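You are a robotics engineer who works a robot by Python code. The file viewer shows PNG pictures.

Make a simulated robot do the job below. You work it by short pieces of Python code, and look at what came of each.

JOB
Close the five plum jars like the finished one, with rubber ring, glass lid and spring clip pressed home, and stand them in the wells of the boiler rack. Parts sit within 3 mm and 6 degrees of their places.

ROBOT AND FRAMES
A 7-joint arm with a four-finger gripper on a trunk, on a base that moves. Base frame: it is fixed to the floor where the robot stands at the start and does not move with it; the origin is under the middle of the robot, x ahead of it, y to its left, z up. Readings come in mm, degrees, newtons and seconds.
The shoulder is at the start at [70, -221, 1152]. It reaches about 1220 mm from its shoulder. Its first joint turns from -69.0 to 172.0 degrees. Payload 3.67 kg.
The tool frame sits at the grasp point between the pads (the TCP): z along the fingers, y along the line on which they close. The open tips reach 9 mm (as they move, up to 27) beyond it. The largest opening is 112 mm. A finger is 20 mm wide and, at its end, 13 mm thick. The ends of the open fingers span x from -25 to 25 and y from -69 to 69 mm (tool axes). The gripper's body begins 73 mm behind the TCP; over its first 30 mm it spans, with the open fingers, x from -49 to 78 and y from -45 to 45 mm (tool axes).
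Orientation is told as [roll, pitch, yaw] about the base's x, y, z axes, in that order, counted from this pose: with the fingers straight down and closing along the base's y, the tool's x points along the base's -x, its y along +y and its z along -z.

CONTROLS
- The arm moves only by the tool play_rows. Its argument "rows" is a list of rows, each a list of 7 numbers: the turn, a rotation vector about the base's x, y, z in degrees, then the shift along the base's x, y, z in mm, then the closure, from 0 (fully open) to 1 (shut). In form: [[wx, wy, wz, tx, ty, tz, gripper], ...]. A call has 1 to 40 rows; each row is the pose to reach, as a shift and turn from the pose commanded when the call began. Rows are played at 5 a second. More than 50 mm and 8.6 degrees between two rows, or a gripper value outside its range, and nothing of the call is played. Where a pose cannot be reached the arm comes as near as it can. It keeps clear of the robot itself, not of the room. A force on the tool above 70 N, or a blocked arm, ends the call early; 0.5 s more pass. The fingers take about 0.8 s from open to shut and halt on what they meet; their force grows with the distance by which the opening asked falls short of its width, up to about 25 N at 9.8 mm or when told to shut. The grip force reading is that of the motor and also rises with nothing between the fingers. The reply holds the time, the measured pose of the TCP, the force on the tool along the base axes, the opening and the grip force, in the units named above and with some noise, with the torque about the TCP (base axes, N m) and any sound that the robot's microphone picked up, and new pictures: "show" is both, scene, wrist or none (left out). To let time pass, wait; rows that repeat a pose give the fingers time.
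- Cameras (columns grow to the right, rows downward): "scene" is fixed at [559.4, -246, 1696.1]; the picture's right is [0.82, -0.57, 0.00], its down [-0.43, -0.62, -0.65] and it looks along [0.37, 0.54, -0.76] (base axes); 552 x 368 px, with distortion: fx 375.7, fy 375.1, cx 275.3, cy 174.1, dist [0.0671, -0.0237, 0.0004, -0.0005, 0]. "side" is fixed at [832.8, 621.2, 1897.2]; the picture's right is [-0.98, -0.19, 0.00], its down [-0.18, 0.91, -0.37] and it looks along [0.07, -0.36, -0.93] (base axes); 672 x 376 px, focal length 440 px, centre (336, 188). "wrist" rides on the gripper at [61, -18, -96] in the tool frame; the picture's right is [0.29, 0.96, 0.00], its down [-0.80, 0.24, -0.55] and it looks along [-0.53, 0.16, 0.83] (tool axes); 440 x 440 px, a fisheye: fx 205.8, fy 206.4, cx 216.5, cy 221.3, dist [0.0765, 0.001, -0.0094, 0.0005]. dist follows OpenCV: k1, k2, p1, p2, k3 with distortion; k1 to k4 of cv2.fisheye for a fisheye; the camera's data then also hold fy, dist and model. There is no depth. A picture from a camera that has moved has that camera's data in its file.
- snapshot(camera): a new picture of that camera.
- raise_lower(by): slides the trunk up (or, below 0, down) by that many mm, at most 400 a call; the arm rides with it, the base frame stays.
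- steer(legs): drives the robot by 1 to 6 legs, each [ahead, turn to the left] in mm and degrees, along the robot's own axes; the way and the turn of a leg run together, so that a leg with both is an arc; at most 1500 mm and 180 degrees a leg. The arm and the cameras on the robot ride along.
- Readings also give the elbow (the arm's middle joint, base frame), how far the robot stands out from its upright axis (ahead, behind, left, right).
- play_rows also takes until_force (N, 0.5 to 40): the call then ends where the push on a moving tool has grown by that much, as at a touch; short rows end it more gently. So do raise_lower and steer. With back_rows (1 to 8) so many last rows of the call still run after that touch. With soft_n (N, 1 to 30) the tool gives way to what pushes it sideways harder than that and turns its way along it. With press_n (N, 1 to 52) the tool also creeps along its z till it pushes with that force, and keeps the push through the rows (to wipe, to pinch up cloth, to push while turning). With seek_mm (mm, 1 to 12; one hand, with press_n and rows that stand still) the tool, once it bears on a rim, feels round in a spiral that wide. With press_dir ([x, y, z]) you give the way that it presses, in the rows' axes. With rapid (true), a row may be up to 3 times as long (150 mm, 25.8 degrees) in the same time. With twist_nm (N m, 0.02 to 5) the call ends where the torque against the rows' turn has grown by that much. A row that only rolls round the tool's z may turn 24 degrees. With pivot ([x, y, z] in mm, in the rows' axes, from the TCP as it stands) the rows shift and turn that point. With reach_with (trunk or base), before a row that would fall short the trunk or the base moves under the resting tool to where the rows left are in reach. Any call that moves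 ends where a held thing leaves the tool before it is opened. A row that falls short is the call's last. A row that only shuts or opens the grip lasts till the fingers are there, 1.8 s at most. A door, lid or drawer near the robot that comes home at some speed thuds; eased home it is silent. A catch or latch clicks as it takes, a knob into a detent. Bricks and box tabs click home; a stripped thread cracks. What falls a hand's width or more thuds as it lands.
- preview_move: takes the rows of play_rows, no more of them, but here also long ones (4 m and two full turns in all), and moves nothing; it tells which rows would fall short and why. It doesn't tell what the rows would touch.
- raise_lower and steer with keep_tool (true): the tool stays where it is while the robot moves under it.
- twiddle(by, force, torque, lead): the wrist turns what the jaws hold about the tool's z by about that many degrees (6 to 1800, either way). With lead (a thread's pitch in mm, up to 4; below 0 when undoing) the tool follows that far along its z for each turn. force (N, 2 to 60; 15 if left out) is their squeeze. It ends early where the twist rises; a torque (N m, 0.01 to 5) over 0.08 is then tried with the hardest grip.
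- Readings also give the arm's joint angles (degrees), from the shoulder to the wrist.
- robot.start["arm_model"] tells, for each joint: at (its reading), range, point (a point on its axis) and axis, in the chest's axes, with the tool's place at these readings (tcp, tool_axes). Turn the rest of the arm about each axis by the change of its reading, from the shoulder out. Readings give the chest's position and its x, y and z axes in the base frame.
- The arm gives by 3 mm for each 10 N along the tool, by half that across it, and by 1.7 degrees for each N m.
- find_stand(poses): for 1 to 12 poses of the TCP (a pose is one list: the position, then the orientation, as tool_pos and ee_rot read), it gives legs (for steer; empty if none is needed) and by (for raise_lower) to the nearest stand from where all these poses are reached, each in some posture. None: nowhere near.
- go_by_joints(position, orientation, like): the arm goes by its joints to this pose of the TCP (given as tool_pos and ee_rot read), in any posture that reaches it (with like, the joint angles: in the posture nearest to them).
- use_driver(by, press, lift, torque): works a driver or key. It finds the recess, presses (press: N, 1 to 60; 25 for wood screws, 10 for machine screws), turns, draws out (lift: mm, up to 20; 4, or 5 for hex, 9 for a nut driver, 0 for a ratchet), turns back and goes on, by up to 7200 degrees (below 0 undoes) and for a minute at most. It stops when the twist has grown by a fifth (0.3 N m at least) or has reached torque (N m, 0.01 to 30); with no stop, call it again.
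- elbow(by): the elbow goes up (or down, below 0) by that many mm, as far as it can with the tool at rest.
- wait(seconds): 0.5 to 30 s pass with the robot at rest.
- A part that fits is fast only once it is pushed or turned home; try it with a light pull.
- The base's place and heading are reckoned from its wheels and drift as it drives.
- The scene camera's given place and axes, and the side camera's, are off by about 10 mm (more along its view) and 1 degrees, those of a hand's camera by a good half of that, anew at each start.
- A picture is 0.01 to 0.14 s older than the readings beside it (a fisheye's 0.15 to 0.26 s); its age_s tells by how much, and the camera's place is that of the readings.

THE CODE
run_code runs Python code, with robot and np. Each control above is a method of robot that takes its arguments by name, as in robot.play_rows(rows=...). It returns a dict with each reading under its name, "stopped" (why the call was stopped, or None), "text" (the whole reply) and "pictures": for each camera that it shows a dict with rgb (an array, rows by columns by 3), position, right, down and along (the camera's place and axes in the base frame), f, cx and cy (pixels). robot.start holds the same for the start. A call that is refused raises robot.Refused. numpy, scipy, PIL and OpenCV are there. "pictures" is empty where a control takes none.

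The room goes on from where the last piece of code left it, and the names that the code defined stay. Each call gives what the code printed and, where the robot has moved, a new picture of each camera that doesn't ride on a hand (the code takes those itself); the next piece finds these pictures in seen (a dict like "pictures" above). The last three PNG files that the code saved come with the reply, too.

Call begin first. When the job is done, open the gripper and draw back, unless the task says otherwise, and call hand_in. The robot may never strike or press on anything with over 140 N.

Request:
begin()

```text
The code runs in /workdir/runs/start0.
t: 0.0
tool_pos: [539.9, 149.0, 1155.7]
ee_rot: [0.0, 0.1, 0.0]
contact_force: [-0.5, -0.5, 0.6]
torque: [-0.01, 0.02, -0.01]
opening: 111.9
grip_force: 0.1
joint angles: [164.6, -9.2, 38.4, 109.2, -3.1, -53.1, 41.1]
elbow: [232.7, -114.4, 1635.0]
trunk travel left (down, up): [-600.0, 240.0]
robot x, y, heading: [-0.0, 2.9, 0.1]
stands out: [609.0, 280.0, 300.0, 300.0]
chest position: [0.3, -0.4, 1151.7]
chest axes: [[1.0, 0.0, -0.0001], [0.0, 1.0, 0.0001], [0.0001, -0.0001, 1.0]]
at 0 s; pictures: scene, side
```

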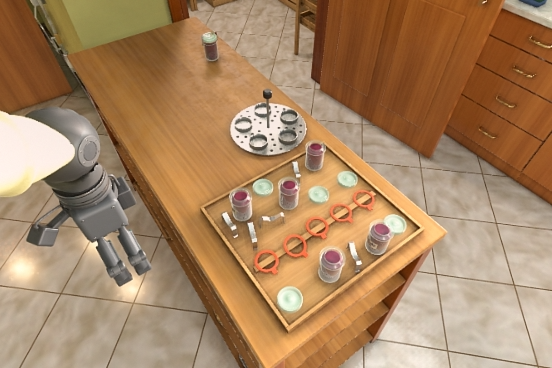

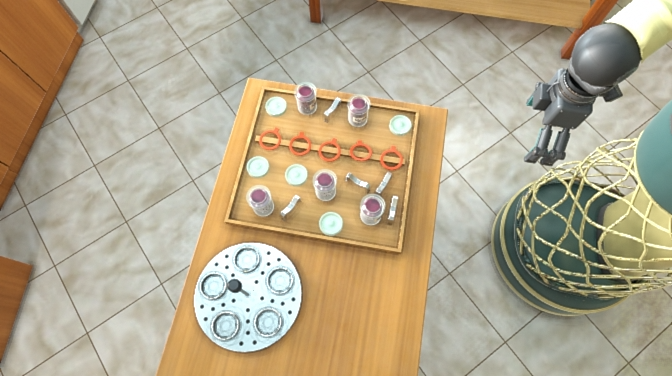

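```python
import cv2, json
from PIL import Image
st=robot.start
for k,v in st.items():
    if k not in('pictures','text'): print(k, v)
for k,p in st['pictures'].items():
    print(k,{a:(b if a!='rgb' else b.shape) for a,b in p.items()})
w=robot.snapshot(camera='wrist')
print({k:v for k,v in w.items() if k!='pictures'})
for k,p in w['pictures'].items():
    print(k,{a:(b if a!='rgb' else b.shape) for a,b in p.items()})
def save(img,name,s=2,box=None):
    if isinstance(img,dict): img=img['rgb']
    if box: img=img[box[1]:box[3],box[0]:box[2]]
    im=cv2.resize(np.ascontiguousarray(img),None,fx=s,fy=s,interpolation=cv2.INTER_CUBIC)
    Image.fromarray(im).save(name+'.png')
save(st['pictures']['scene'],'a',4,(180,20,460,350))
save(st['pictures']['side'],'b',4,(180,60,460,360))
save(w['pictures']['wrist'],'c',2)
```

```text
stopped None
t 0.0
tool_pos [539.9, 149.0, 1155.7]
ee_rot [0.0, 0.1, 0.0]
contact_force [-0.5, -0.5, 0.6]
torque [-0.01, 0.02, -0.01]
opening 111.9
grip_force 0.1
joint angles [164.6, -9.2, 38.4, 109.2, -3.1, -53.1, 41.1]
elbow [232.7, -114.4, 1635.0]
trunk travel left (down, up) [-600.0, 240.0]
robot x, y, heading [-0.0, 2.9, 0.1]
stands out [609.0, 280.0, 300.0, 300.0]
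chest position [0.3, -0.4, 1151.7]
chest axes [[1.0, 0.0, -0.0001], [0.0, 1.0, 0.0001], [0.0001, -0.0001, 1.0]]
arm_model {'at': [164.63, -9.2, 38.37, 109.24, -3.13, -53.12, 41.11], 'range': [[-66.0, 170.0], [-23.0, 147.0], [-147.0, 147.0], [2.0, 144.0], [-164.0, 164.0], [-115.0, 115.0], [-172.0, 172.0]], 'point': [[69.9, -136.1, 0.1], [69.9, -221.4, 0.1], [110.7, -196.4, 148.6], [232.5, -115.8, 484.0], [342.9, -22.1, 421.0], [539.7, 149.5, 225.1], [539.7, 149.5, 170.1]], 'axis': [[0.0, -1.0, 0.0001], [0.9643, 0.0, -0.2649], [0.2615, 0.16, 0.9518], [-0.6318, 0.7739, 0.0435], [0.6028, 0.5258, -0.6002], [0.6575, -0.7535, 0.0001], [0.0001, -0.0001, -1.0]], 'slides': [False, False, False, False, False, False, False], 'tcp': [539.7, 149.5, 3.6], 'tool_axes': [[-1.0, 0.0001, -0.0001], [0.0001, 1.0, -0.0001], [0.0001, -0.0001, -1.0]]}
scene {'position': array([ 559.4, -246. , 1696.1]), 'right': array([ 0.8223, -0.569 ,  0.    ]), 'down': array([-0.4317, -0.6238, -0.6515]), 'along': array([ 0.3708,  0.5358, -0.7586]), 'f': 375.7, 'cx': 275.3, 'cy': 174.1, 'fy': 375.1, 'dist': array([ 0.0671, -0.0237,  0.0004, -0.0005,  0.    ]), 'model': 'radial', 'age_s': 0.048, 'rgb': (368, 552, 3)}
wrist {'position': array([ 478.7,  131.7, 1252.6]), 'right': array([-0.2865,  0.958 , -0.001 ]), 'down': array([0.7985, 0.2395, 0.5524]), 'along': array([ 0.5295,  0.1576, -0.8336]), 'f': 205.8, 'cx': 216.5, 'cy': 221.3, 'fy': 206.4, 'dist': array([ 0.0765,  0.001 , -0.0094,  0.0005]), 'model': 'fisheye', 'age_s': 0.211, 'rgb': (440, 440, 3)}
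side {'position': array([ 832.8,  621.2, 1897.2]), 'right': array([-0.9808, -0.1949,  0.    ]), 'down': array([-0.1813,  0.9127, -0.3662]), 'along': array([ 0.0714, -0.3591, -0.9306]), 'f': 439.9, 'cx': 336.0, 'cy': 188.0, 'age_s': 0.029, 'rgb': (376, 672, 3)}
{'stopped': None, 'text': 'taken', 'taken': ''}
wrist {'position': array([ 478.7,  131.7, 1252.6]), 'right': array([-0.2865,  0.958 , -0.001 ]), 'down': array([0.7985, 0.2395, 0.5524]), 'along': array([ 0.5295,  0.1576, -0.8336]), 'f': 205.8, 'cx': 216.5, 'cy': 221.3, 'fy': 206.4, 'dist': array([ 0.0765,  0.001 , -0.0094,  0.0005]), 'model': 'fisheye', 'age_s': 0.211, 'rgb': (440, 440, 3)}
at 0 s; pictures: a.png, b.png, c.png
```

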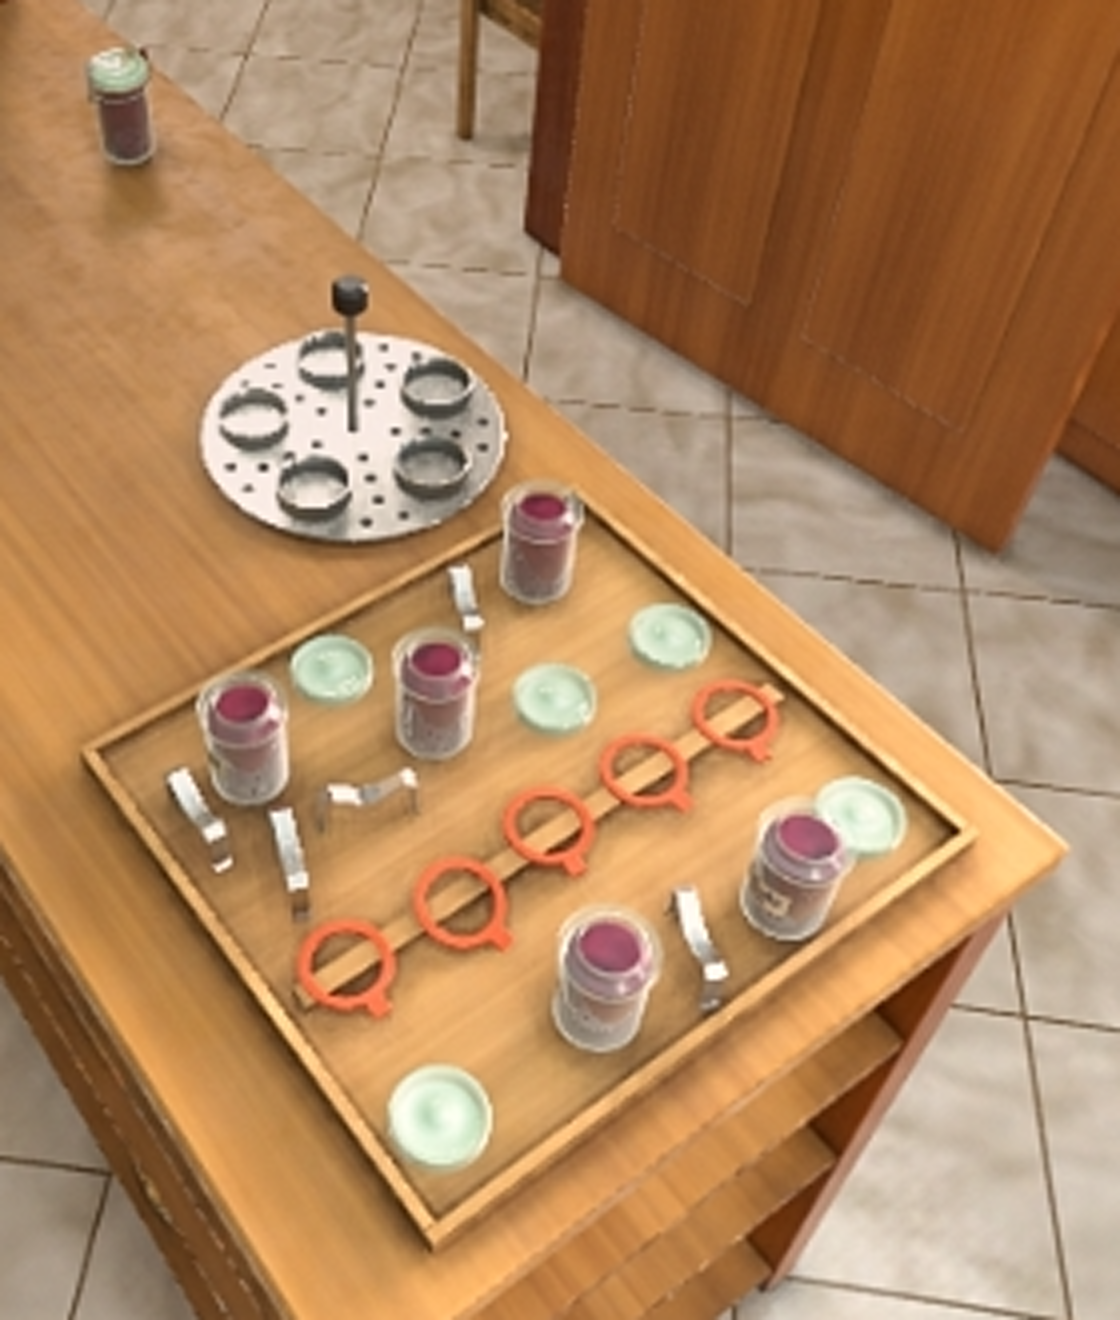

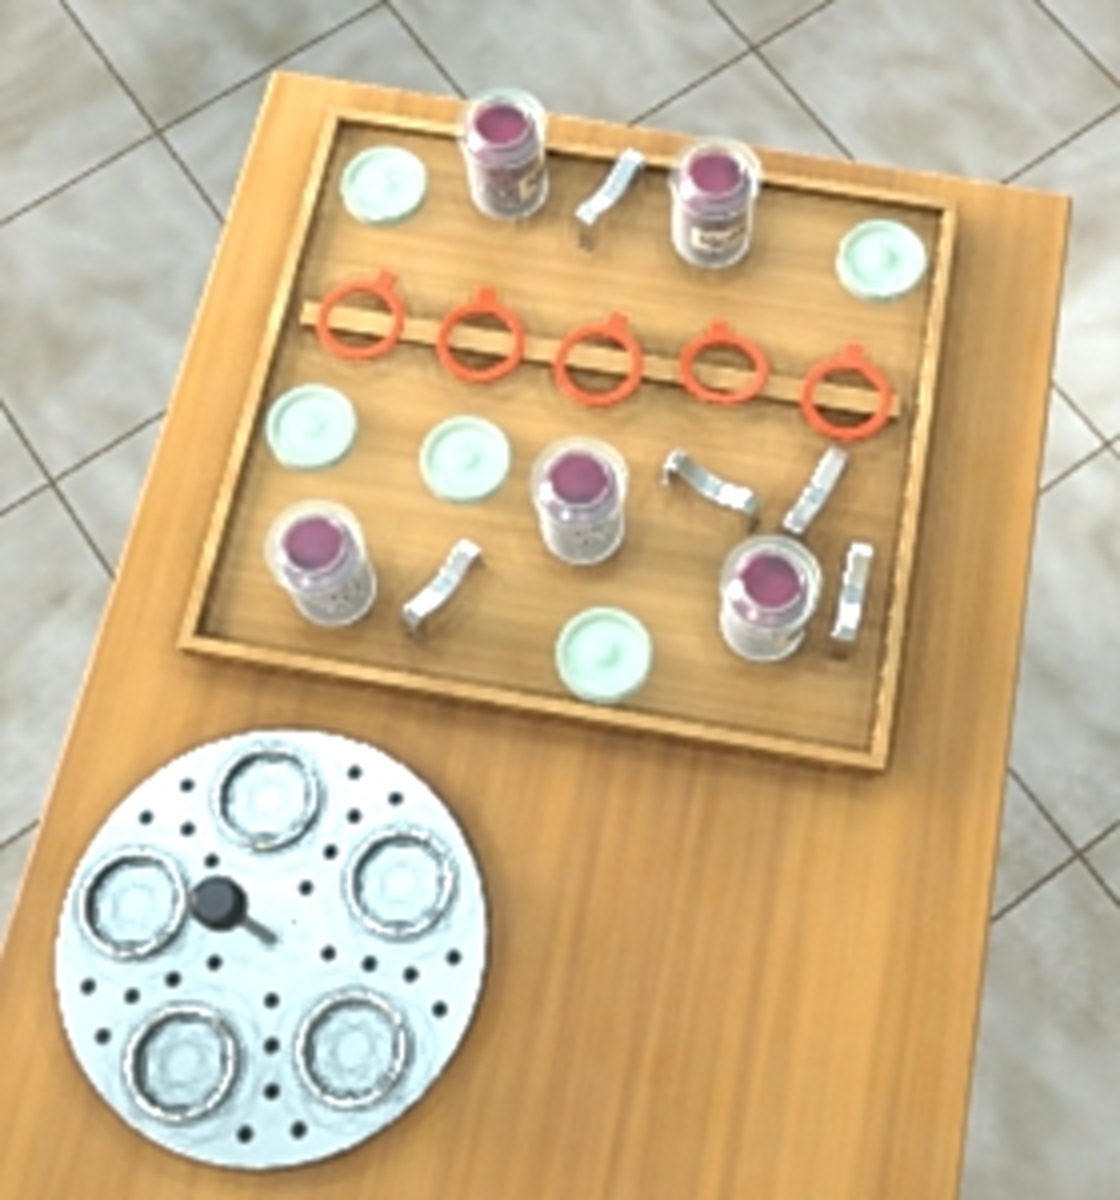

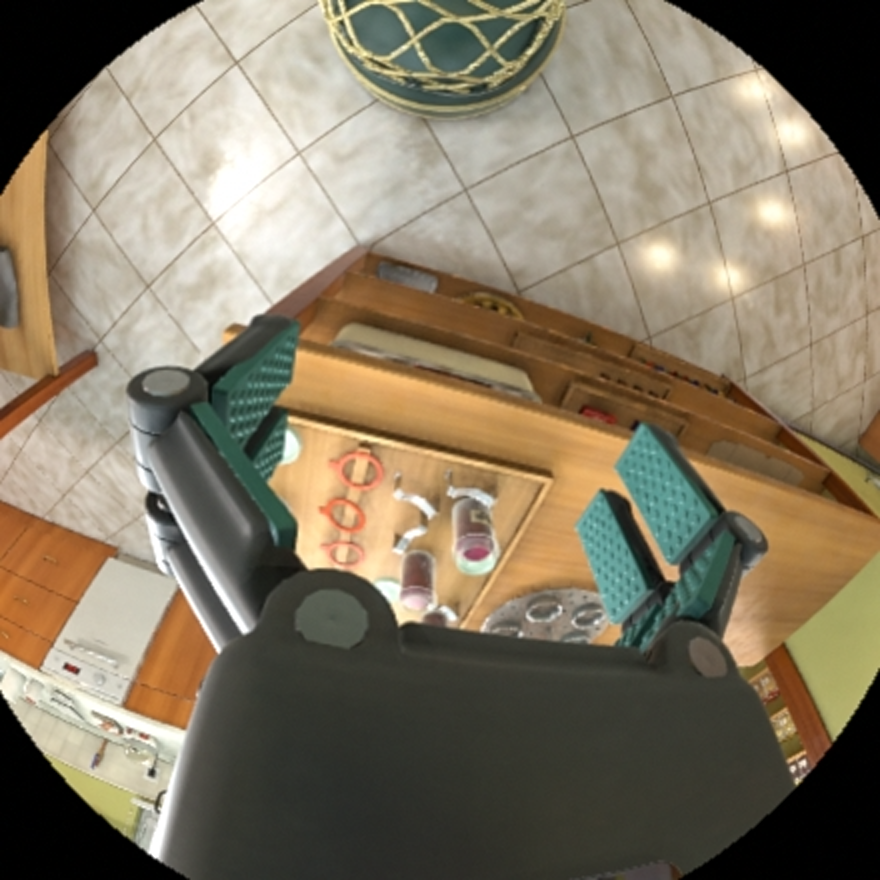

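```python
from scipy.spatial.transform import Rotation as Rot
from scipy.optimize import least_squares
def camR(p): return np.array([p['right'],p['down'],p['along']],float)
def camK(p): return np.array([[p['f'],0,p['cx']],[0,p.get('fy',p['f']),p['cy']],[0,0,1.]])
def proj(p,X):
    X=np.atleast_2d(np.array(X,float)); c=(X-np.array(p['position']))@camR(p).T
    m=p.get('model')
    if m=='fisheye':
        r=np.hypot(c[:,0],c[:,1]); th=np.arctan2(r,c[:,2]); k=p['dist']
        td=th*(1+k[0]*th**2+k[1]*th**4+k[2]*th**6+k[3]*th**8)
        s=td/np.maximum(r,1e-9)
        return np.c_[p['f']*c[:,0]*s+p['cx'],p['fy']*c[:,1]*s+p['cy']]
    d=np.array(p.get('dist',np.zeros(5)),float)
    return cv2.projectPoints(c,np.zeros(3),np.zeros(3),camK(p),d)[0].reshape(-1,2)
def ray(p,uv):
    uv=np.atleast_2d(np.array(uv,float))
    if p.get('model')=='fisheye':
        x=(uv[:,0]-p['cx'])/p['f']; y=(uv[:,1]-p['cy'])/p['fy']; td=np.hypot(x,y); th=td.copy(); k=p['dist']
        for i in range(20):
            f=th*(1+k[0]*th**2+k[1]*th**4+k[2]*th**6+k[3]*th**8)-td
            th-=f/(1+3*k[0]*th**2+5*k[1]*th**4+7*k[2]*th**6+9*k[3]*th**8)
        s=np.sin(th)/np.maximum(td,1e-9); c=np.c_[x*s,y*s,np.cos(th)]
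    else:
        d=np.array(p.get('dist',np.zeros(5)),float)
        n=cv2.undistortPoints(uv.reshape(-1,1,2),camK(p),d).reshape(-1,2); c=np.c_[n,np.ones(len(n))]
    d=c@camR(p); return d/np.linalg.norm(d,axis=1,keepdims=True)
def onz(p,uv,z):
    d=ray(p,uv); o=np.array(p['position']); return o+d*((z-o[2])/d[:,2])[:,None]
def tri(obs):
    A=np.zeros((3,3));b=np.zeros(3)
    for p,uv in obs:
        d=ray(p,uv)[0];M=np.eye(3)-np.outer(d,d);A+=M;b+=M@np.array(p['position'])
    X=np.linalg.solve(A,b)
    return X,[np.round(proj(p,X)[0]-uv,1) for p,uv in obs]
np.set_printoptions(suppress=True,precision=1,linewidth=150)
S0=st['pictures']['scene'];D0=st['pictures']['side']
def A(u,v): return np.array([180+(u+.5)/4-.5,20+(v+.5)/4-.5])
def B(u,v): return np.array([180+(u+.5)/4-.5,60+(v+.5)/4-.5])
pairs={'tblcorner':((1068,850),(275,72)),'trayc1':((975,832),(330,110)),'trayc2':((432,1240),(955,205)),'trayc3':((84,750),(886,770)),
'lidA':((440,1113),(881,259)),'lidB':((861,815),(384,184)),'lidC':((670,636),(311,425)),'lidD':((554,697),(465,458)),'lidE':((332,667),(604,654)),
'ring1':((346,965),(846,398)),'ring2':((460,902),(723,367)),'ring3':((549,826),(598,366)),'ring4':((644,771),(480,343)),'ring5':((735,716),(360,320)),
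'jarA':((610,945),(715,172)),'jarB':((808,836),(502,124)),'jarC':((544,507),(314,541)),'jarD':((436,659),(578,475)),'jarE':((243,701),(771,580)),
'knob':((350,293),(217,901)),'rackc':((352,430),(272,941)),'w1':((313,484),(400,880)),'w2':((432,464),(267,795)),'w3':((437,384),(134,900)),'w4':((332,358),(182,1061)),'w5':((253,416),(353,1047))}
for k,(a,b) in pairs.items():
    print(k,*tri([(S0,A(*a)),(D0,B(*b))]))
```

```text
tblcorner [1222.8  -64.1  851.6] [array([-0.3,  0.1]), array([-0.2, -0.2])]
trayc1 [1169.3  -27.3  872.8] [array([-0.2,  0. ]), array([-0.1, -0.1])]
trayc2 [737.1 -36.1 872. ] [array([ 0.2, -0.1]), array([0.1, 0.1])]
trayc3 [729.8 354.9 871.2] [array([-0.6,  0.1]), array([-0.6, -0.3])]
lidA [780.2  15.9 874.2] [array([ 0.2, -0.1]), array([0.1, 0.1])]
lidB [1119.    22.4  872.6] [array([-0.4,  0.1]), array([-0.3, -0.2])]
lidC [1120.5  205.2  872.4] [array([-0.1,  0. ]), array([-0.1, -0. ])]
lidD [1018.2  208.8  872.9] [array([ 0.1, -0.1]), array([0.1, 0.1])]
lidE [906.5 318.3 872.9] [array([-0., -0.]), array([-0.1,  0. ])]
ring1 [787.4 121.  874. ] [array([ 0.3, -0.1]), array([0.2, 0.2])]
ring2 [868.6 115.6 875.8] [array([ 0.3, -0.1]), array([0.2, 0.2])]
ring3 [948.9 128.9 873.1] [array([-0., -0.]), array([-0.1,  0. ])]
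ring4 [1027.8  127.1  872.5] [array([-0.1,  0. ]), array([-0.1, -0. ])]
ring5 [1108.5  126.3  873. ] [array([-0.1,  0. ]), array([-0.1, -0. ])]
jarA [894.9  16.5 944.9] [array([ 0.3, -0.2]), array([0.2, 0.2])]
jarB [1035.6    6.3  943.3] [array([-0.1,  0. ]), array([-0.1, -0. ])]
jarC [1079.2  305.3  944. ] [array([ 0.1, -0.1]), array([0. , 0.1])]
jarD [936.5 236.  944.9] [array([ 0.6, -0.2]), array([0.5, 0.4])]
jarE [815.7 277.8 944.8] [array([ 0.2, -0.1]), array([0.2, 0.1])]
knob [1061.7  521.5 1001.5] [array([ 0.2, -0.1]), array([0.3, 0.2])]
rackc [1060.1  521.7  865. ] [array([-0., -0.]), array([-0.1,  0. ])]
w1 [993.6 475.6 877.8] [array([ 0.2, -0.1]), array([0.2, 0.2])]
w2 [1082.8  442.3  876.7] [array([-0., -0.]), array([-0.1,  0. ])]
w3 [1141.   516.1  878.3] [array([-0.1,  0. ]), array([-0.1, -0. ])]
w4 [1089.5  595.7  875.9] [array([-0.1,  0. ]), array([-0.1, -0.1])]
w5 [997.1 570.3 876.7] [array([ 0.2, -0.1]), array([0.2, 0.2])]
at 0 s; pictures: none, as the robot has not moved
```

```python
print(onz(S0,A(128,150),852), onz(S0,A(118,68),960))
print(onz(D0,[B(1070,197),B(965,1195),B(0,940)],852))
print(onz(S0,[[75,52],[197,17],[268,367]],852))
print(robot.find_stand(poses=[[780,15,890,0,0,0],[1120,20,890,0,0,0],[1140,516,980,0,0,0],[1090,596,980,0,0,0],[800,300,890,0,0,90],[1120,200,890,0,0,90],[1120,200,890,0,0,-90]]))
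save(S0,'a',10,(190,22,232,70))
```

```text
[[1114.3 1003.5  852. ]] [[1100.9  968.2  960. ]]
[[ 659.   -70.8  852. ]
 [ 649.5  579.1  852. ]
 [1218.4  550.9  852. ]]
[[ 681.3 1333.9  852. ]
 [1215.5 1325.4  852. ]
 [ 665.4  -66.9  852. ]]
{'stopped': None, 'text': 'legs: [[0.0, 45.0], [530.3, 0.0], [0.0, -45.0]]\nby: 100.0', 'legs': [[0.0, 45.0], [530.3, 0.0], [0.0, -45.0]], 'by': 100.0, 'pictures': {}}
at 0 s; pictures: scene, side, a.png
```

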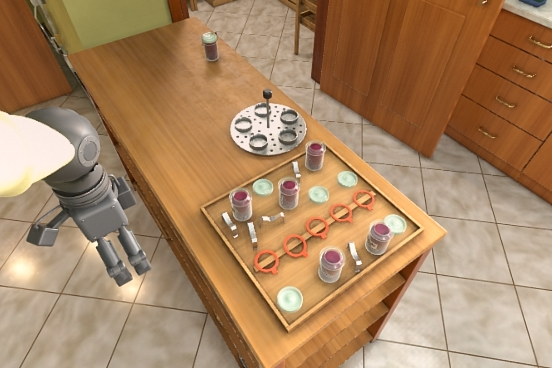

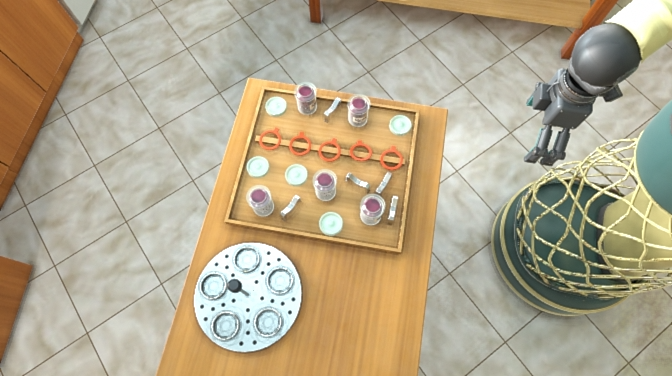

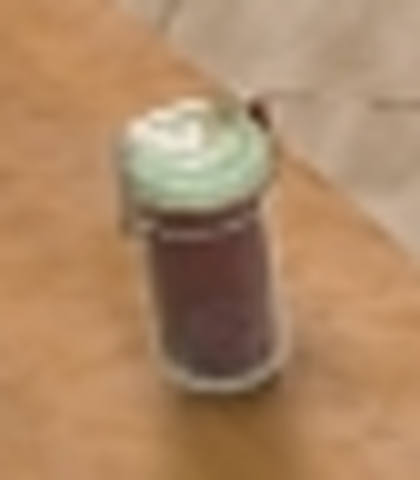

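```python
r=robot.steer(legs=[[0,57.7],[563,0],[0,-57.8]])
print(r['text'])
```

```text
t: 8.4
tool_pos: [841.2, 639.2, 1155.7]
ee_rot: [0.0, -0.1, 0.8]
contact_force: [-0.3, -0.5, 0.3]
torque: [-0.04, 0.01, 0.0]
opening: 111.9
grip_force: 0.1
joint angles: [164.6, -9.3, 38.4, 109.2, -3.1, -53.1, 41.1]
elbow: [538.7, 369.0, 1638.5]
trunk travel left (down, up): [-600.0, 240.0]
robot x, y, heading: [303.3, 480.3, 0.7]
stands out: [609.0, 280.0, 300.0, 300.0]
chest position: [304.9, 482.3, 1151.3]
chest axes: [[0.9999, 0.0144, -0.0001], [-0.0144, 0.9999, -0.0002], [0.0001, 0.0002, 1.0]]
at 8 s; pictures: scene, side
```

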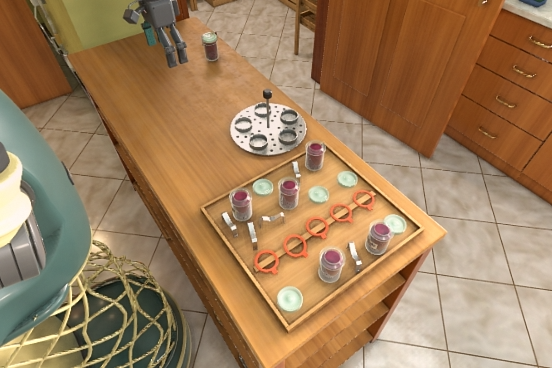

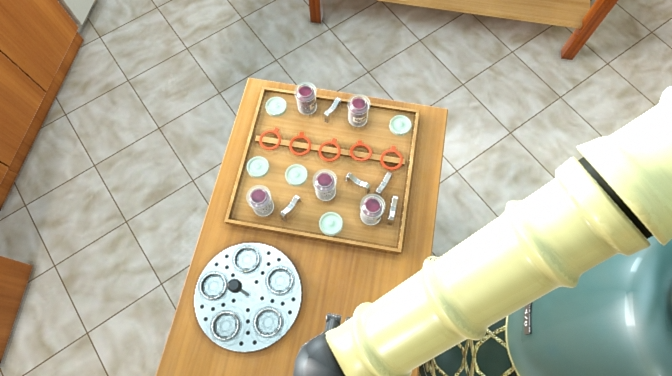

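```python
R0=np.diag([-1.,1,-1])
def RR(rpy): return Rot.from_euler('xyz',rpy,degrees=True).as_matrix()@R0
def rpy_of(R): return Rot.from_matrix(R@R0).as_euler('xyz',degrees=True)
class ST: pass
Z=ST(); Z.r=r; Z.g=0.0
def upd(r):
    if 'tool_pos' in r: Z.r=r
    return r
def pos(): return np.array(Z.r['tool_pos'],float)
def rot(): return RR(Z.r['ee_rot'])
def brief(r,tag=''):
    ex={k:v for k,v in r.items() if k not in('stopped','t','tool_pos','ee_rot','contact_force','torque','opening','grip_force','joint angles','elbow','trunk travel left (down, up)','robot x, y, heading','stands out','chest position','chest axes','text','pictures')}
    print(tag,'t',r['t'],'p',r['tool_pos'],'r',r['ee_rot'],'F',r['contact_force'],'T',r['torque'],'open',r['opening'],'gf',r['grip_force'],'STOP:'+str(r['stopped']) if r['stopped'] else '',ex if ex else '')
def mkrows(wps,g=None,step=40,astep=7.5,p0=None,Rs=None):
    # wps: list of (pos,R); rows relative to measured pose
    p0=pos() if p0 is None else p0; Rs=rot() if Rs is None else Rs
    g=Z.g if g is None else g
    rows=[];pa,Ra=p0,Rs
    for pb,Rb in wps:
        pb=np.array(pb,float); Rb=Ra if Rb is None else Rb
        w=Rot.from_matrix(Rb@Ra.T).as_rotvec()
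        n=int(max(1,np.ceil(np.linalg.norm(pb-pa)/step),np.ceil(np.degrees(np.linalg.norm(w))/astep)))
        for i in range(1,n+1):
            s=i/n; Ri=Rot.from_rotvec(w*s).as_matrix()@Ra
            rows.append([*Rot.from_matrix(Ri@Rs.T).as_rotvec(degrees=True),*(pa+(pb-pa)*s-p0),g])
        pa,Ra=pb,Rb
    return [[float(x) for x in q] for q in rows]
def go(p,rpy=None,g=None,step=40,astep=7.5,hold=0,quiet=False,**kw):
    R=None if rpy is None else (RR(rpy) if np.ndim(rpy)==1 else rpy)
    if g is not None: Z.g=g
    rows=mkrows([(p,R)],step=step,astep=astep); rows+= [rows[-1]]*hold
    r=upd(robot.play_rows(rows=rows,**kw))
    if not quiet or r['stopped']: brief(r,'go')
    return r
def prev(p,rpy):
    rows=mkrows([(p,RR(rpy) if np.ndim(rpy)==1 else rpy)],step=100,astep=20)
    print(robot.preview_move(rows=rows)['text'])
PICS={}
def snap(name=None,cam='wrist',wait=0.5):
    if wait: upd(robot.wait(seconds=wait))
    p=robot.snapshot(camera=cam)['pictures'][cam]
    p['tp']=pos();p['tR']=rot();p['op']=Z.r['opening']
    if name: PICS[name]=p
    return p
for i in range(4): brief(upd(robot.wait(seconds=0.5)))
prev([1050,930,1020],[0,-20,45])
```

```text
t 8.9 p [841.2, 639.3, 1155.8] r [0.0, -0.1, 0.9] F [0.5, 0.6, -0.7] T [0.01, -0.03, 0.02] open 111.9 gf 0.1  {'mean force': [-0.33, -0.16, -0.05]}
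 t 9.4 p [841.2, 639.3, 1155.8] r [0.0, -0.1, 0.9] F [-0.6, 0.3, -0.8] T [-0.01, 0.01, 0.01] open 111.9 gf 0.1  {'mean force': [-0.21, -0.15, -0.13]}
 t 10.0 p [841.2, 639.2, 1155.8] r [0.0, -0.1, 0.9] F [0.2, 0.0, -0.1] T [-0.02, 0.0, 0.01] open 111.9 gf 0.1  {'mean force': [-0.16, 0.04, -0.2]}
 t 10.5 p [841.2, 639.2, 1155.8] r [0.0, -0.1, 0.9] F [0.1, -0.2, 0.4] T [0.0, -0.02, 0.01] open 111.9 gf 0.0  {'mean force': [0.07, -0.27, -0.11]}
every row is in reach
at 10 s; pictures: scene, side
```

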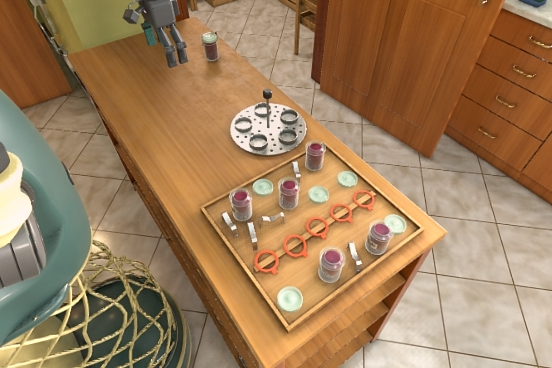

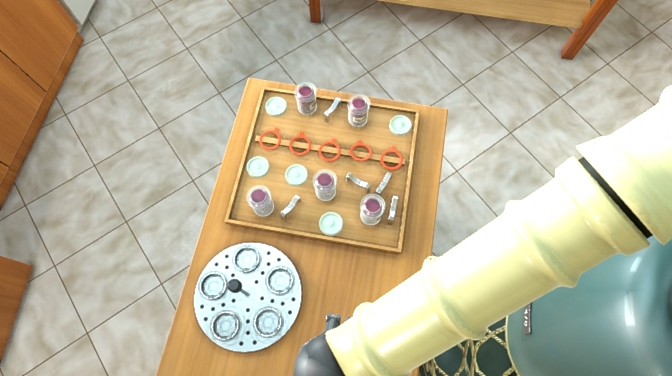

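```python
go([1050,930,1050],[0,-20,45])
p=snap('f1'); save(p,'a',2)
print(proj(p,[[1114,1003,852],[1114,1003,950]]))
```

```text
go t 12.9 p [1046.6, 929.8, 1051.4] r [-0.3, -19.6, 45.1] F [0.6, -0.8, -0.6] T [0.04, 0.02, 0.0] open 111.9 gf 0.1  {"joints allow a turn about the tool's z of": [0.0, -200.0]}
[[213.8 155.3]
 [205.4 200.9]]
at 13 s; pictures: scene, side, a.png
```

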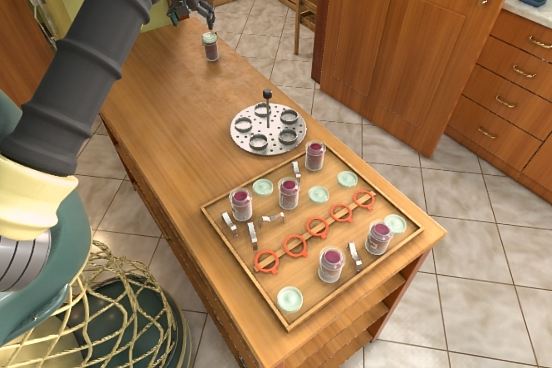

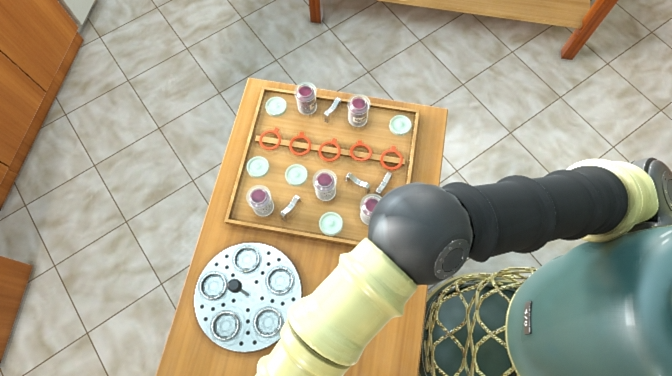

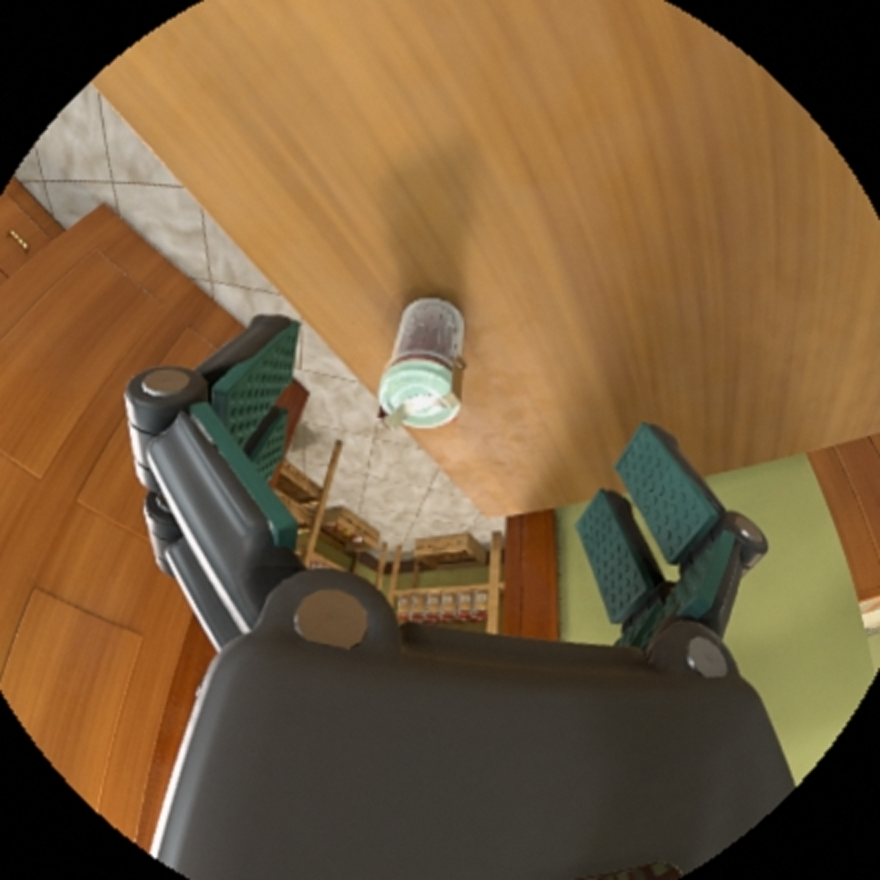

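```python
print(Z.r['text'])
prev([1085,975,1000],[0,-10,45])
go([1085,975,1010],[0,-10,45])
p=snap('f2'); save(p,'a',6,(140,120,290,270))
print(Z.r['text'])
```

```text
t: 13.4
tool_pos: [1045.0, 930.1, 1051.5]
ee_rot: [0.1, -19.9, 44.8]
contact_force: [-0.3, -0.7, -0.1]
mean force: [0.16, 0.01, -0.14]
torque: [0.01, -0.02, 0.01]
opening: 111.9
grip_force: 0.0
joint angles: [125.8, -20.5, 53.0, 66.4, -43.0, -49.2, 23.5]
elbow: [778.3, 473.7, 1415.2]
trunk travel left (down, up): [-600.0, 240.0]
robot x, y, heading: [303.4, 480.3, 0.8]
stands out: [816.0, 280.0, 505.0, 308.0]
chest position: [304.9, 481.9, 1151.2]
chest axes: [[0.9999, 0.0155, 0.0], [-0.0155, 0.9999, 0.0002], [0.0, -0.0002, 1.0]]
would fall short: row 1 (row 1: joint 2 at its end (1 is at the shoulder); short by 12.0 mm and 2.0 degrees; no clear posture reaches the last pose from here; it does with the base 100.0 mm ahead and 0.0 to the left; it does with the tool turned by [11.0, -11.0, 0.0] degrees about the base axes; with reach_with the robot looks for a place from which the rows are in reach)
go t 14.9 p [1083.9, 967.8, 1017.1] r [0.0, -11.3, 45.3] F [-0.5, 0.3, 1.1] T [0.0, -0.03, -0.01] open 111.9 gf 0.1  {'out of reach, approached as far as the arm can': 'row 2 (row 2: joint 2 at its end (1 is at the shoulder); short by 11.0 mm and 1.0 degrees)', "joints allow a turn about the tool's z of": [150.0, -190.0]}
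t: 15.4
tool_pos: [1083.6, 968.0, 1017.2]
ee_rot: [-0.1, -11.3, 45.3]
contact_force: [0.4, -0.1, -0.7]
mean force: [0.06, 0.24, -0.18]
torque: [-0.01, -0.01, -0.02]
opening: 111.9
grip_force: 0.1
joint angles: [99.4, -23.6, 84.2, 42.8, -81.4, -79.4, 21.9]
elbow: [831.1, 508.5, 1225.6]
trunk travel left (down, up): [-600.0, 240.0]
robot x, y, heading: [303.4, 480.3, 0.8]
stands out: [853.0, 280.0, 541.0, 310.0]
chest position: [303.7, 482.9, 1152.5]
chest axes: [[0.9999, 0.0153, -0.0001], [-0.0153, 0.9999, -0.0001], [0.0001, 0.0001, 1.0]]
at 15 s; pictures: scene, side, a.png
```

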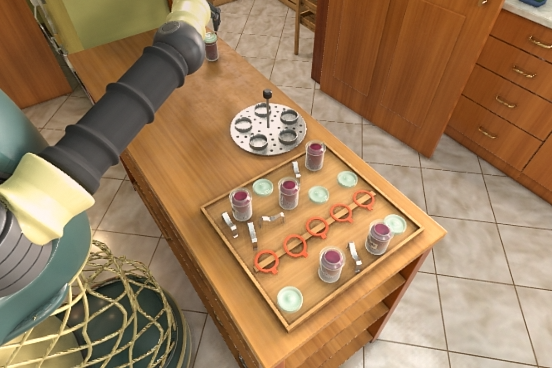

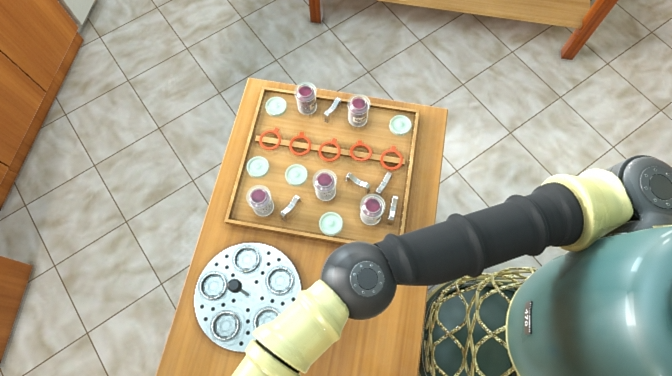

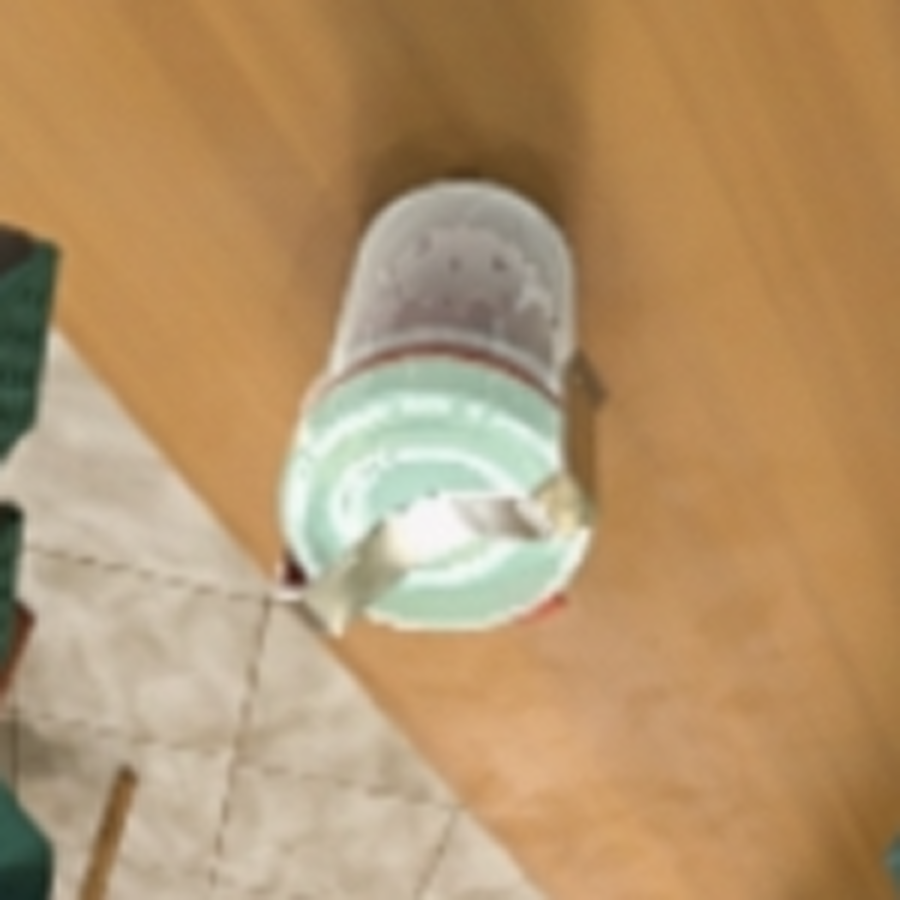

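```python
def U(u,v,s,box): return np.array([box[0]+(u+.5)/s-.5,box[1]+(v+.5)/s-.5])
bx=(140,120)
print(onz(PICS['f2'],[U(320,610,6,bx),U(560,510,6,bx),U(435,510,6,bx)],960))
print(tri([(PICS['f2'],U(435,510,6,bx)),(PICS['f1'],U(420,402,2,(0,0)))]))
go([1040,930,1040],[0,-25,45])
prev([1055,950,945],[0,-48,40])
```

```text
[[1133.3 1005.5  960. ]
 [1089.7 1003.2  960. ]
 [1106.4  995.3  960. ]]
(array([1110.6, 1004.6,  948.8]), [array([1.6, 0.7]), array([-1.3, -0.5])])
go t 16.3 p [1040.4, 930.4, 1035.7] r [0.2, -25.3, 44.9] F [0.7, -0.1, -0.2] T [0.02, 0.0, 0.02] open 111.9 gf 0.1  {"joints allow a turn about the tool's z of": [130.0, -210.0]}
every row is in reach
at 16 s; pictures: scene, side
```

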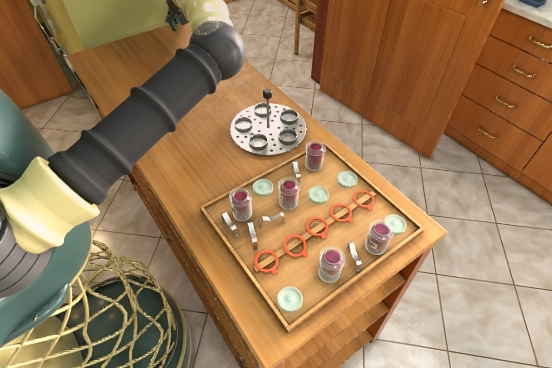

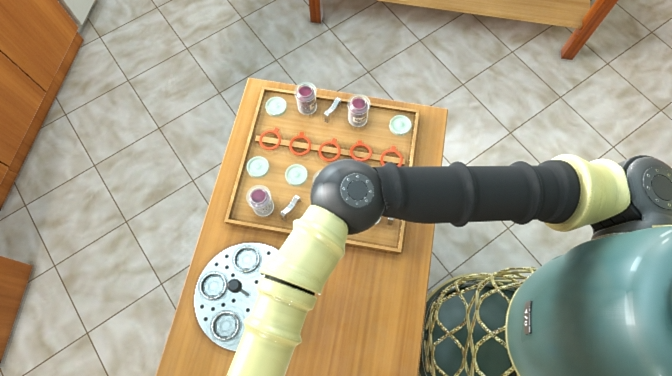

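```python
prev([1088,940,955],[0,-48,70])
go([1088,940,955],[0,-48,70],step=25)
p=snap('f3'); save(p,'a',5,(120,100,310,300))
print(Z.r['elbow'],p['position'])
```

```text
every row is in reach
go t 17.8 p [1090.3, 939.8, 954.1] r [-0.4, -47.8, 70.1] F [0.0, 0.3, 0.6] T [-0.03, -0.06, -0.01] open 111.9 gf 0.1  {"joints allow a turn about the tool's z of": [180.0, -180.0]}
[895.8, 328.4, 1153.3] [1065.1  827.7  974.8]
at 18 s; pictures: scene, side, a.png
```

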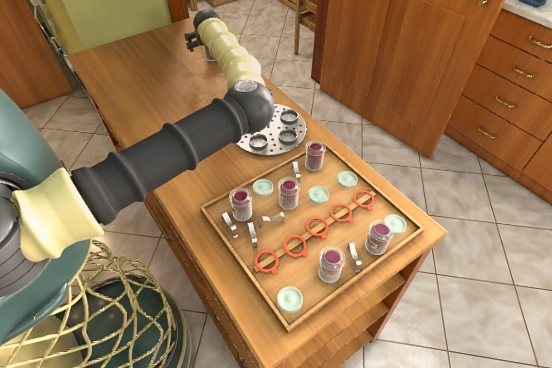

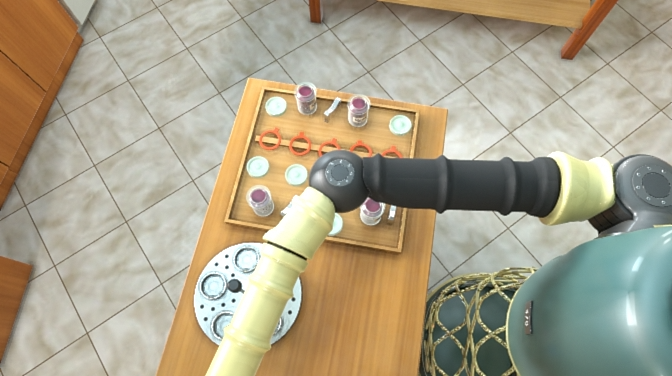

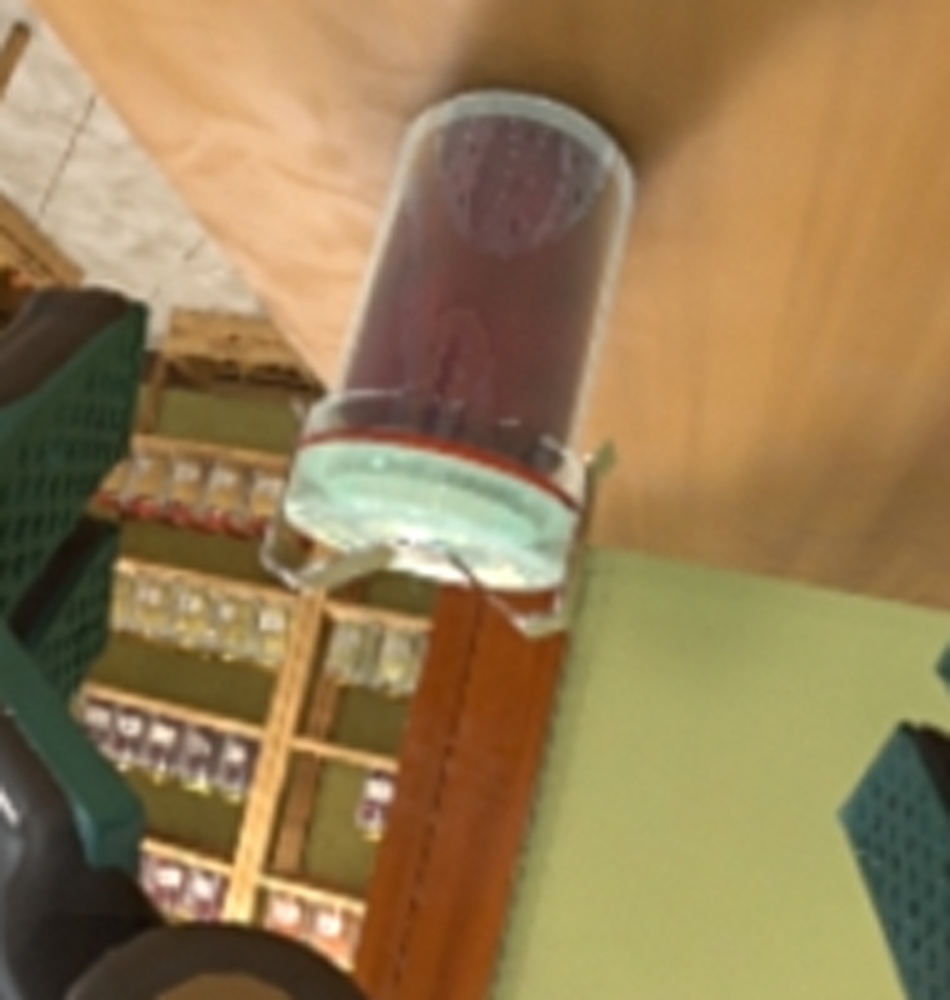

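```python
def ortho(p,c,ex=(1,0,0),ey=(0,-1,0),hw=50,hh=None,s=8,grid=10,lab=True):
    hh=hh or hw; c=np.array(c,float); ex=np.array(ex,float); ey=np.array(ey,float)
    a=(np.arange(int(2*hw*s))+.5)/s-hw; b=(np.arange(int(2*hh*s))+.5)/s-hh
    aa,bb=np.meshgrid(a,b); X=c+aa.reshape(-1,1)*ex+bb.reshape(-1,1)*ey
    if p.get('model')=='fisheye': uv=proj(p,X)
    else:
        cc=(X-np.array(p['position']))@camR(p).T; x=cc[:,0]/cc[:,2];y=cc[:,1]/cc[:,2];d=p.get('dist',np.zeros(5));r2=x*x+y*y;k=1+d[0]*r2+d[1]*r2**2+d[4]*r2**3
        uv=np.c_[p['f']*(x*k+2*d[2]*x*y+d[3]*(r2+2*x*x))+p['cx'],p.get('fy',p['f'])*(y*k+d[2]*(r2+2*y*y)+2*d[3]*x*y)+p['cy']]
    uv=uv.reshape(len(b),len(a),2).astype(np.float32)
    im=cv2.remap(np.ascontiguousarray(p['rgb']),uv[...,0],uv[...,1],cv2.INTER_CUBIC)
    if grid:
        ov=im.copy()
        for t in np.arange(-np.floor(hw/grid)*grid,hw,grid):
            x=int((t+hw)*s); cv2.line(ov,(x,0),(x,im.shape[0]),(0,0,255) if t==0 else (0,0,0),1)
        for t in np.arange(-np.floor(hh/grid)*grid,hh,grid):
            y=int((t+hh)*s); cv2.line(ov,(0,y),(im.shape[1],y),(0,0,255) if t==0 else (0,0,0),1)
        im=cv2.addWeighted(ov,.35,im,.65,0)
    return im
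def out(im,name='a'): Image.fromarray(im).save(name+'.png')
p=PICS['f3']; c=np.array([1111,1004,920.]); d=c-p['position']; d[2]=0; d/=np.linalg.norm(d)
out(ortho(p,c,(d[1],-d[0],0),(0,0,-1),50,80,6))
go([1000,800,1120],[0,-20,45])
r=upd(robot.elbow(by=300)); print(r['text'])
```

```text
go t 20.0 p [999.5, 801.5, 1120.5] r [0.2, -20.4, 44.9] F [1.1, -0.8, 0.4] T [-0.04, 0.02, 0.0] open 111.9 gf 0.1  {"joints allow a turn about the tool's z of": [130.0, -210.0]}
t: 22.4
tool_pos: [998.8, 802.6, 1119.6]
ee_rot: [0.3, -20.2, 44.9]
contact_force: [0.9, 0.7, -0.2]
torque: [0.0, -0.03, 0.02]
opening: 111.9
grip_force: 0.1
joint angles: [145.1, -13.0, 44.0, 88.4, -22.4, -38.8, 11.7]
elbow: [679.8, 411.0, 1549.5]
out of reach, approached as far as the arm can: row 1
trunk travel left (down, up): [-600.0, 240.0]
robot x, y, heading: [303.4, 480.3, 0.8]
stands out: [766.0, 280.0, 378.0, 301.0]
chest position: [303.9, 482.6, 1150.7]
chest axes: [[0.9999, 0.0153, 0.0003], [-0.0153, 0.9999, -0.0004], [-0.0003, 0.0004, 1.0]]
at 22 s; pictures: scene, side, a.png
```

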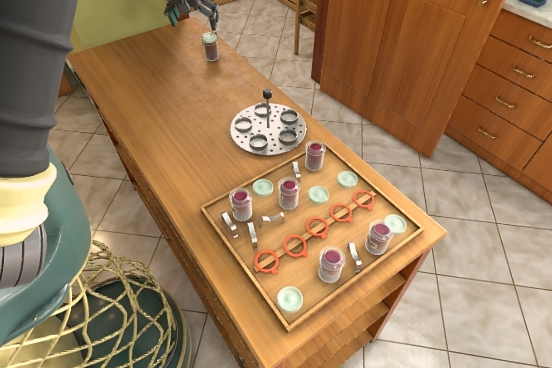

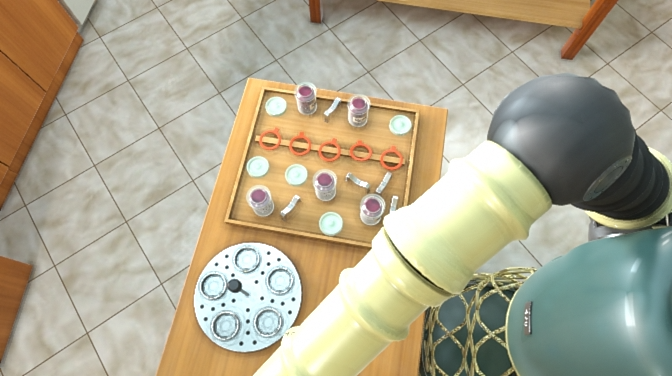

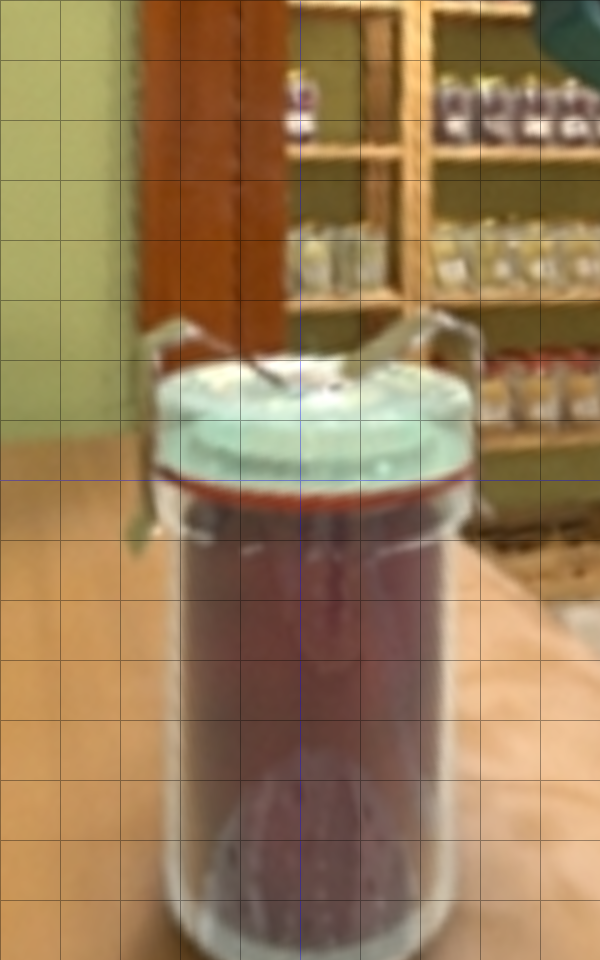

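```python
go([1040,520,1080],[0,0,0],hold=1)
p=snap('c0'); save(p,'a',2)
print(Z.r['joint angles'],Z.r['elbow'])
for i,(P,rpy) in enumerate([([1060,520,1070],[0,0,70]),([1060,520,1070],[0,0,140]),([1040,540,1070],[0,0,-60]),([1060,520,1070],[0,0,-120])]):
    if i==2: go([1040,520,1080],[0,0,0],quiet=True)
    go(P,rpy,hold=1); p=snap('c%d'%(i+1),wait=0.8); print(Z.r['tool_pos'],Z.r['ee_rot'],Z.r['joint angles'],Z.r['elbow'])
out(np.hstack([PICS['c%d'%i]['rgb'] for i in (1,2,3,4)]),'b')
```

```text
go t 24.6 p [1043.1, 518.0, 1078.9] r [0.0, 0.1, 0.0] F [0.3, -0.4, 0.7] T [0.02, -0.03, 0.01] open 111.9 gf 0.0  {"joints allow a turn about the tool's z of": [50.0, -240.0]}
[146.3, -4.4, 23.6, 95.3, -11.9, -52.7, 30.3] [690.8, 319.3, 1562.7]
go t 27.7 p [1057.5, 519.5, 1072.4] r [-0.1, 0.4, 70.1] F [0.6, -0.7, 0.1] T [0.0, 0.01, -0.02] open 111.9 gf 0.2  {"joints allow a turn about the tool's z of": [120.0, -170.0]}
[1057.6, 519.5, 1072.5] [-0.1, 0.4, 70.0] [138.1, 6.4, 36.8, 92.9, -33.5, -58.7, -24.2] [749.2, 229.7, 1520.8]
go t 30.8 p [1060.0, 519.8, 1070.7] r [-0.1, -0.1, 140.3] F [-0.5, 0.1, 0.1] T [-0.01, 0.02, -0.01] open 111.9 gf 0.1  {"joints allow a turn about the tool's z of": [190.0, -100.0]}
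[1060.1, 519.8, 1070.5] [-0.2, -0.3, 140.1] [129.9, 14.7, 50.0, 92.7, -48.7, -66.4, -84.3] [784.9, 161.3, 1459.0]
go t 38.1 p [1041.1, 541.5, 1070.6] r [-0.1, 0.2, -59.8] F [0.8, -0.4, 0.3] T [0.05, 0.01, -0.02] open 111.9 gf 0.1  {"joints allow a turn about the tool's z of": [10.0, -300.0]}
[1040.9, 541.7, 1070.6] [-0.1, 0.2, -59.7] [148.0, -12.2, 18.4, 94.4, 0.4, -51.6, 82.3] [673.2, 390.2, 1562.0]
go t 41.4 p [1057.9, 519.5, 1070.3] r [-0.3, -0.2, -120.4] F [0.3, 0.2, 0.5] T [0.0, 0.01, 0.02] open 111.9 gf 0.0  {"joints allow a turn about the tool's z of": [0.0, -360.0]}
[1058.2, 520.2, 1069.7] [-0.3, -0.1, -120.4] [147.4, -13.8, 13.9, 92.8, 4.9, -52.6, 137.2] [676.4, 398.4, 1557.1]
at 42 s; pictures: scene, side, a.png, b.png
```

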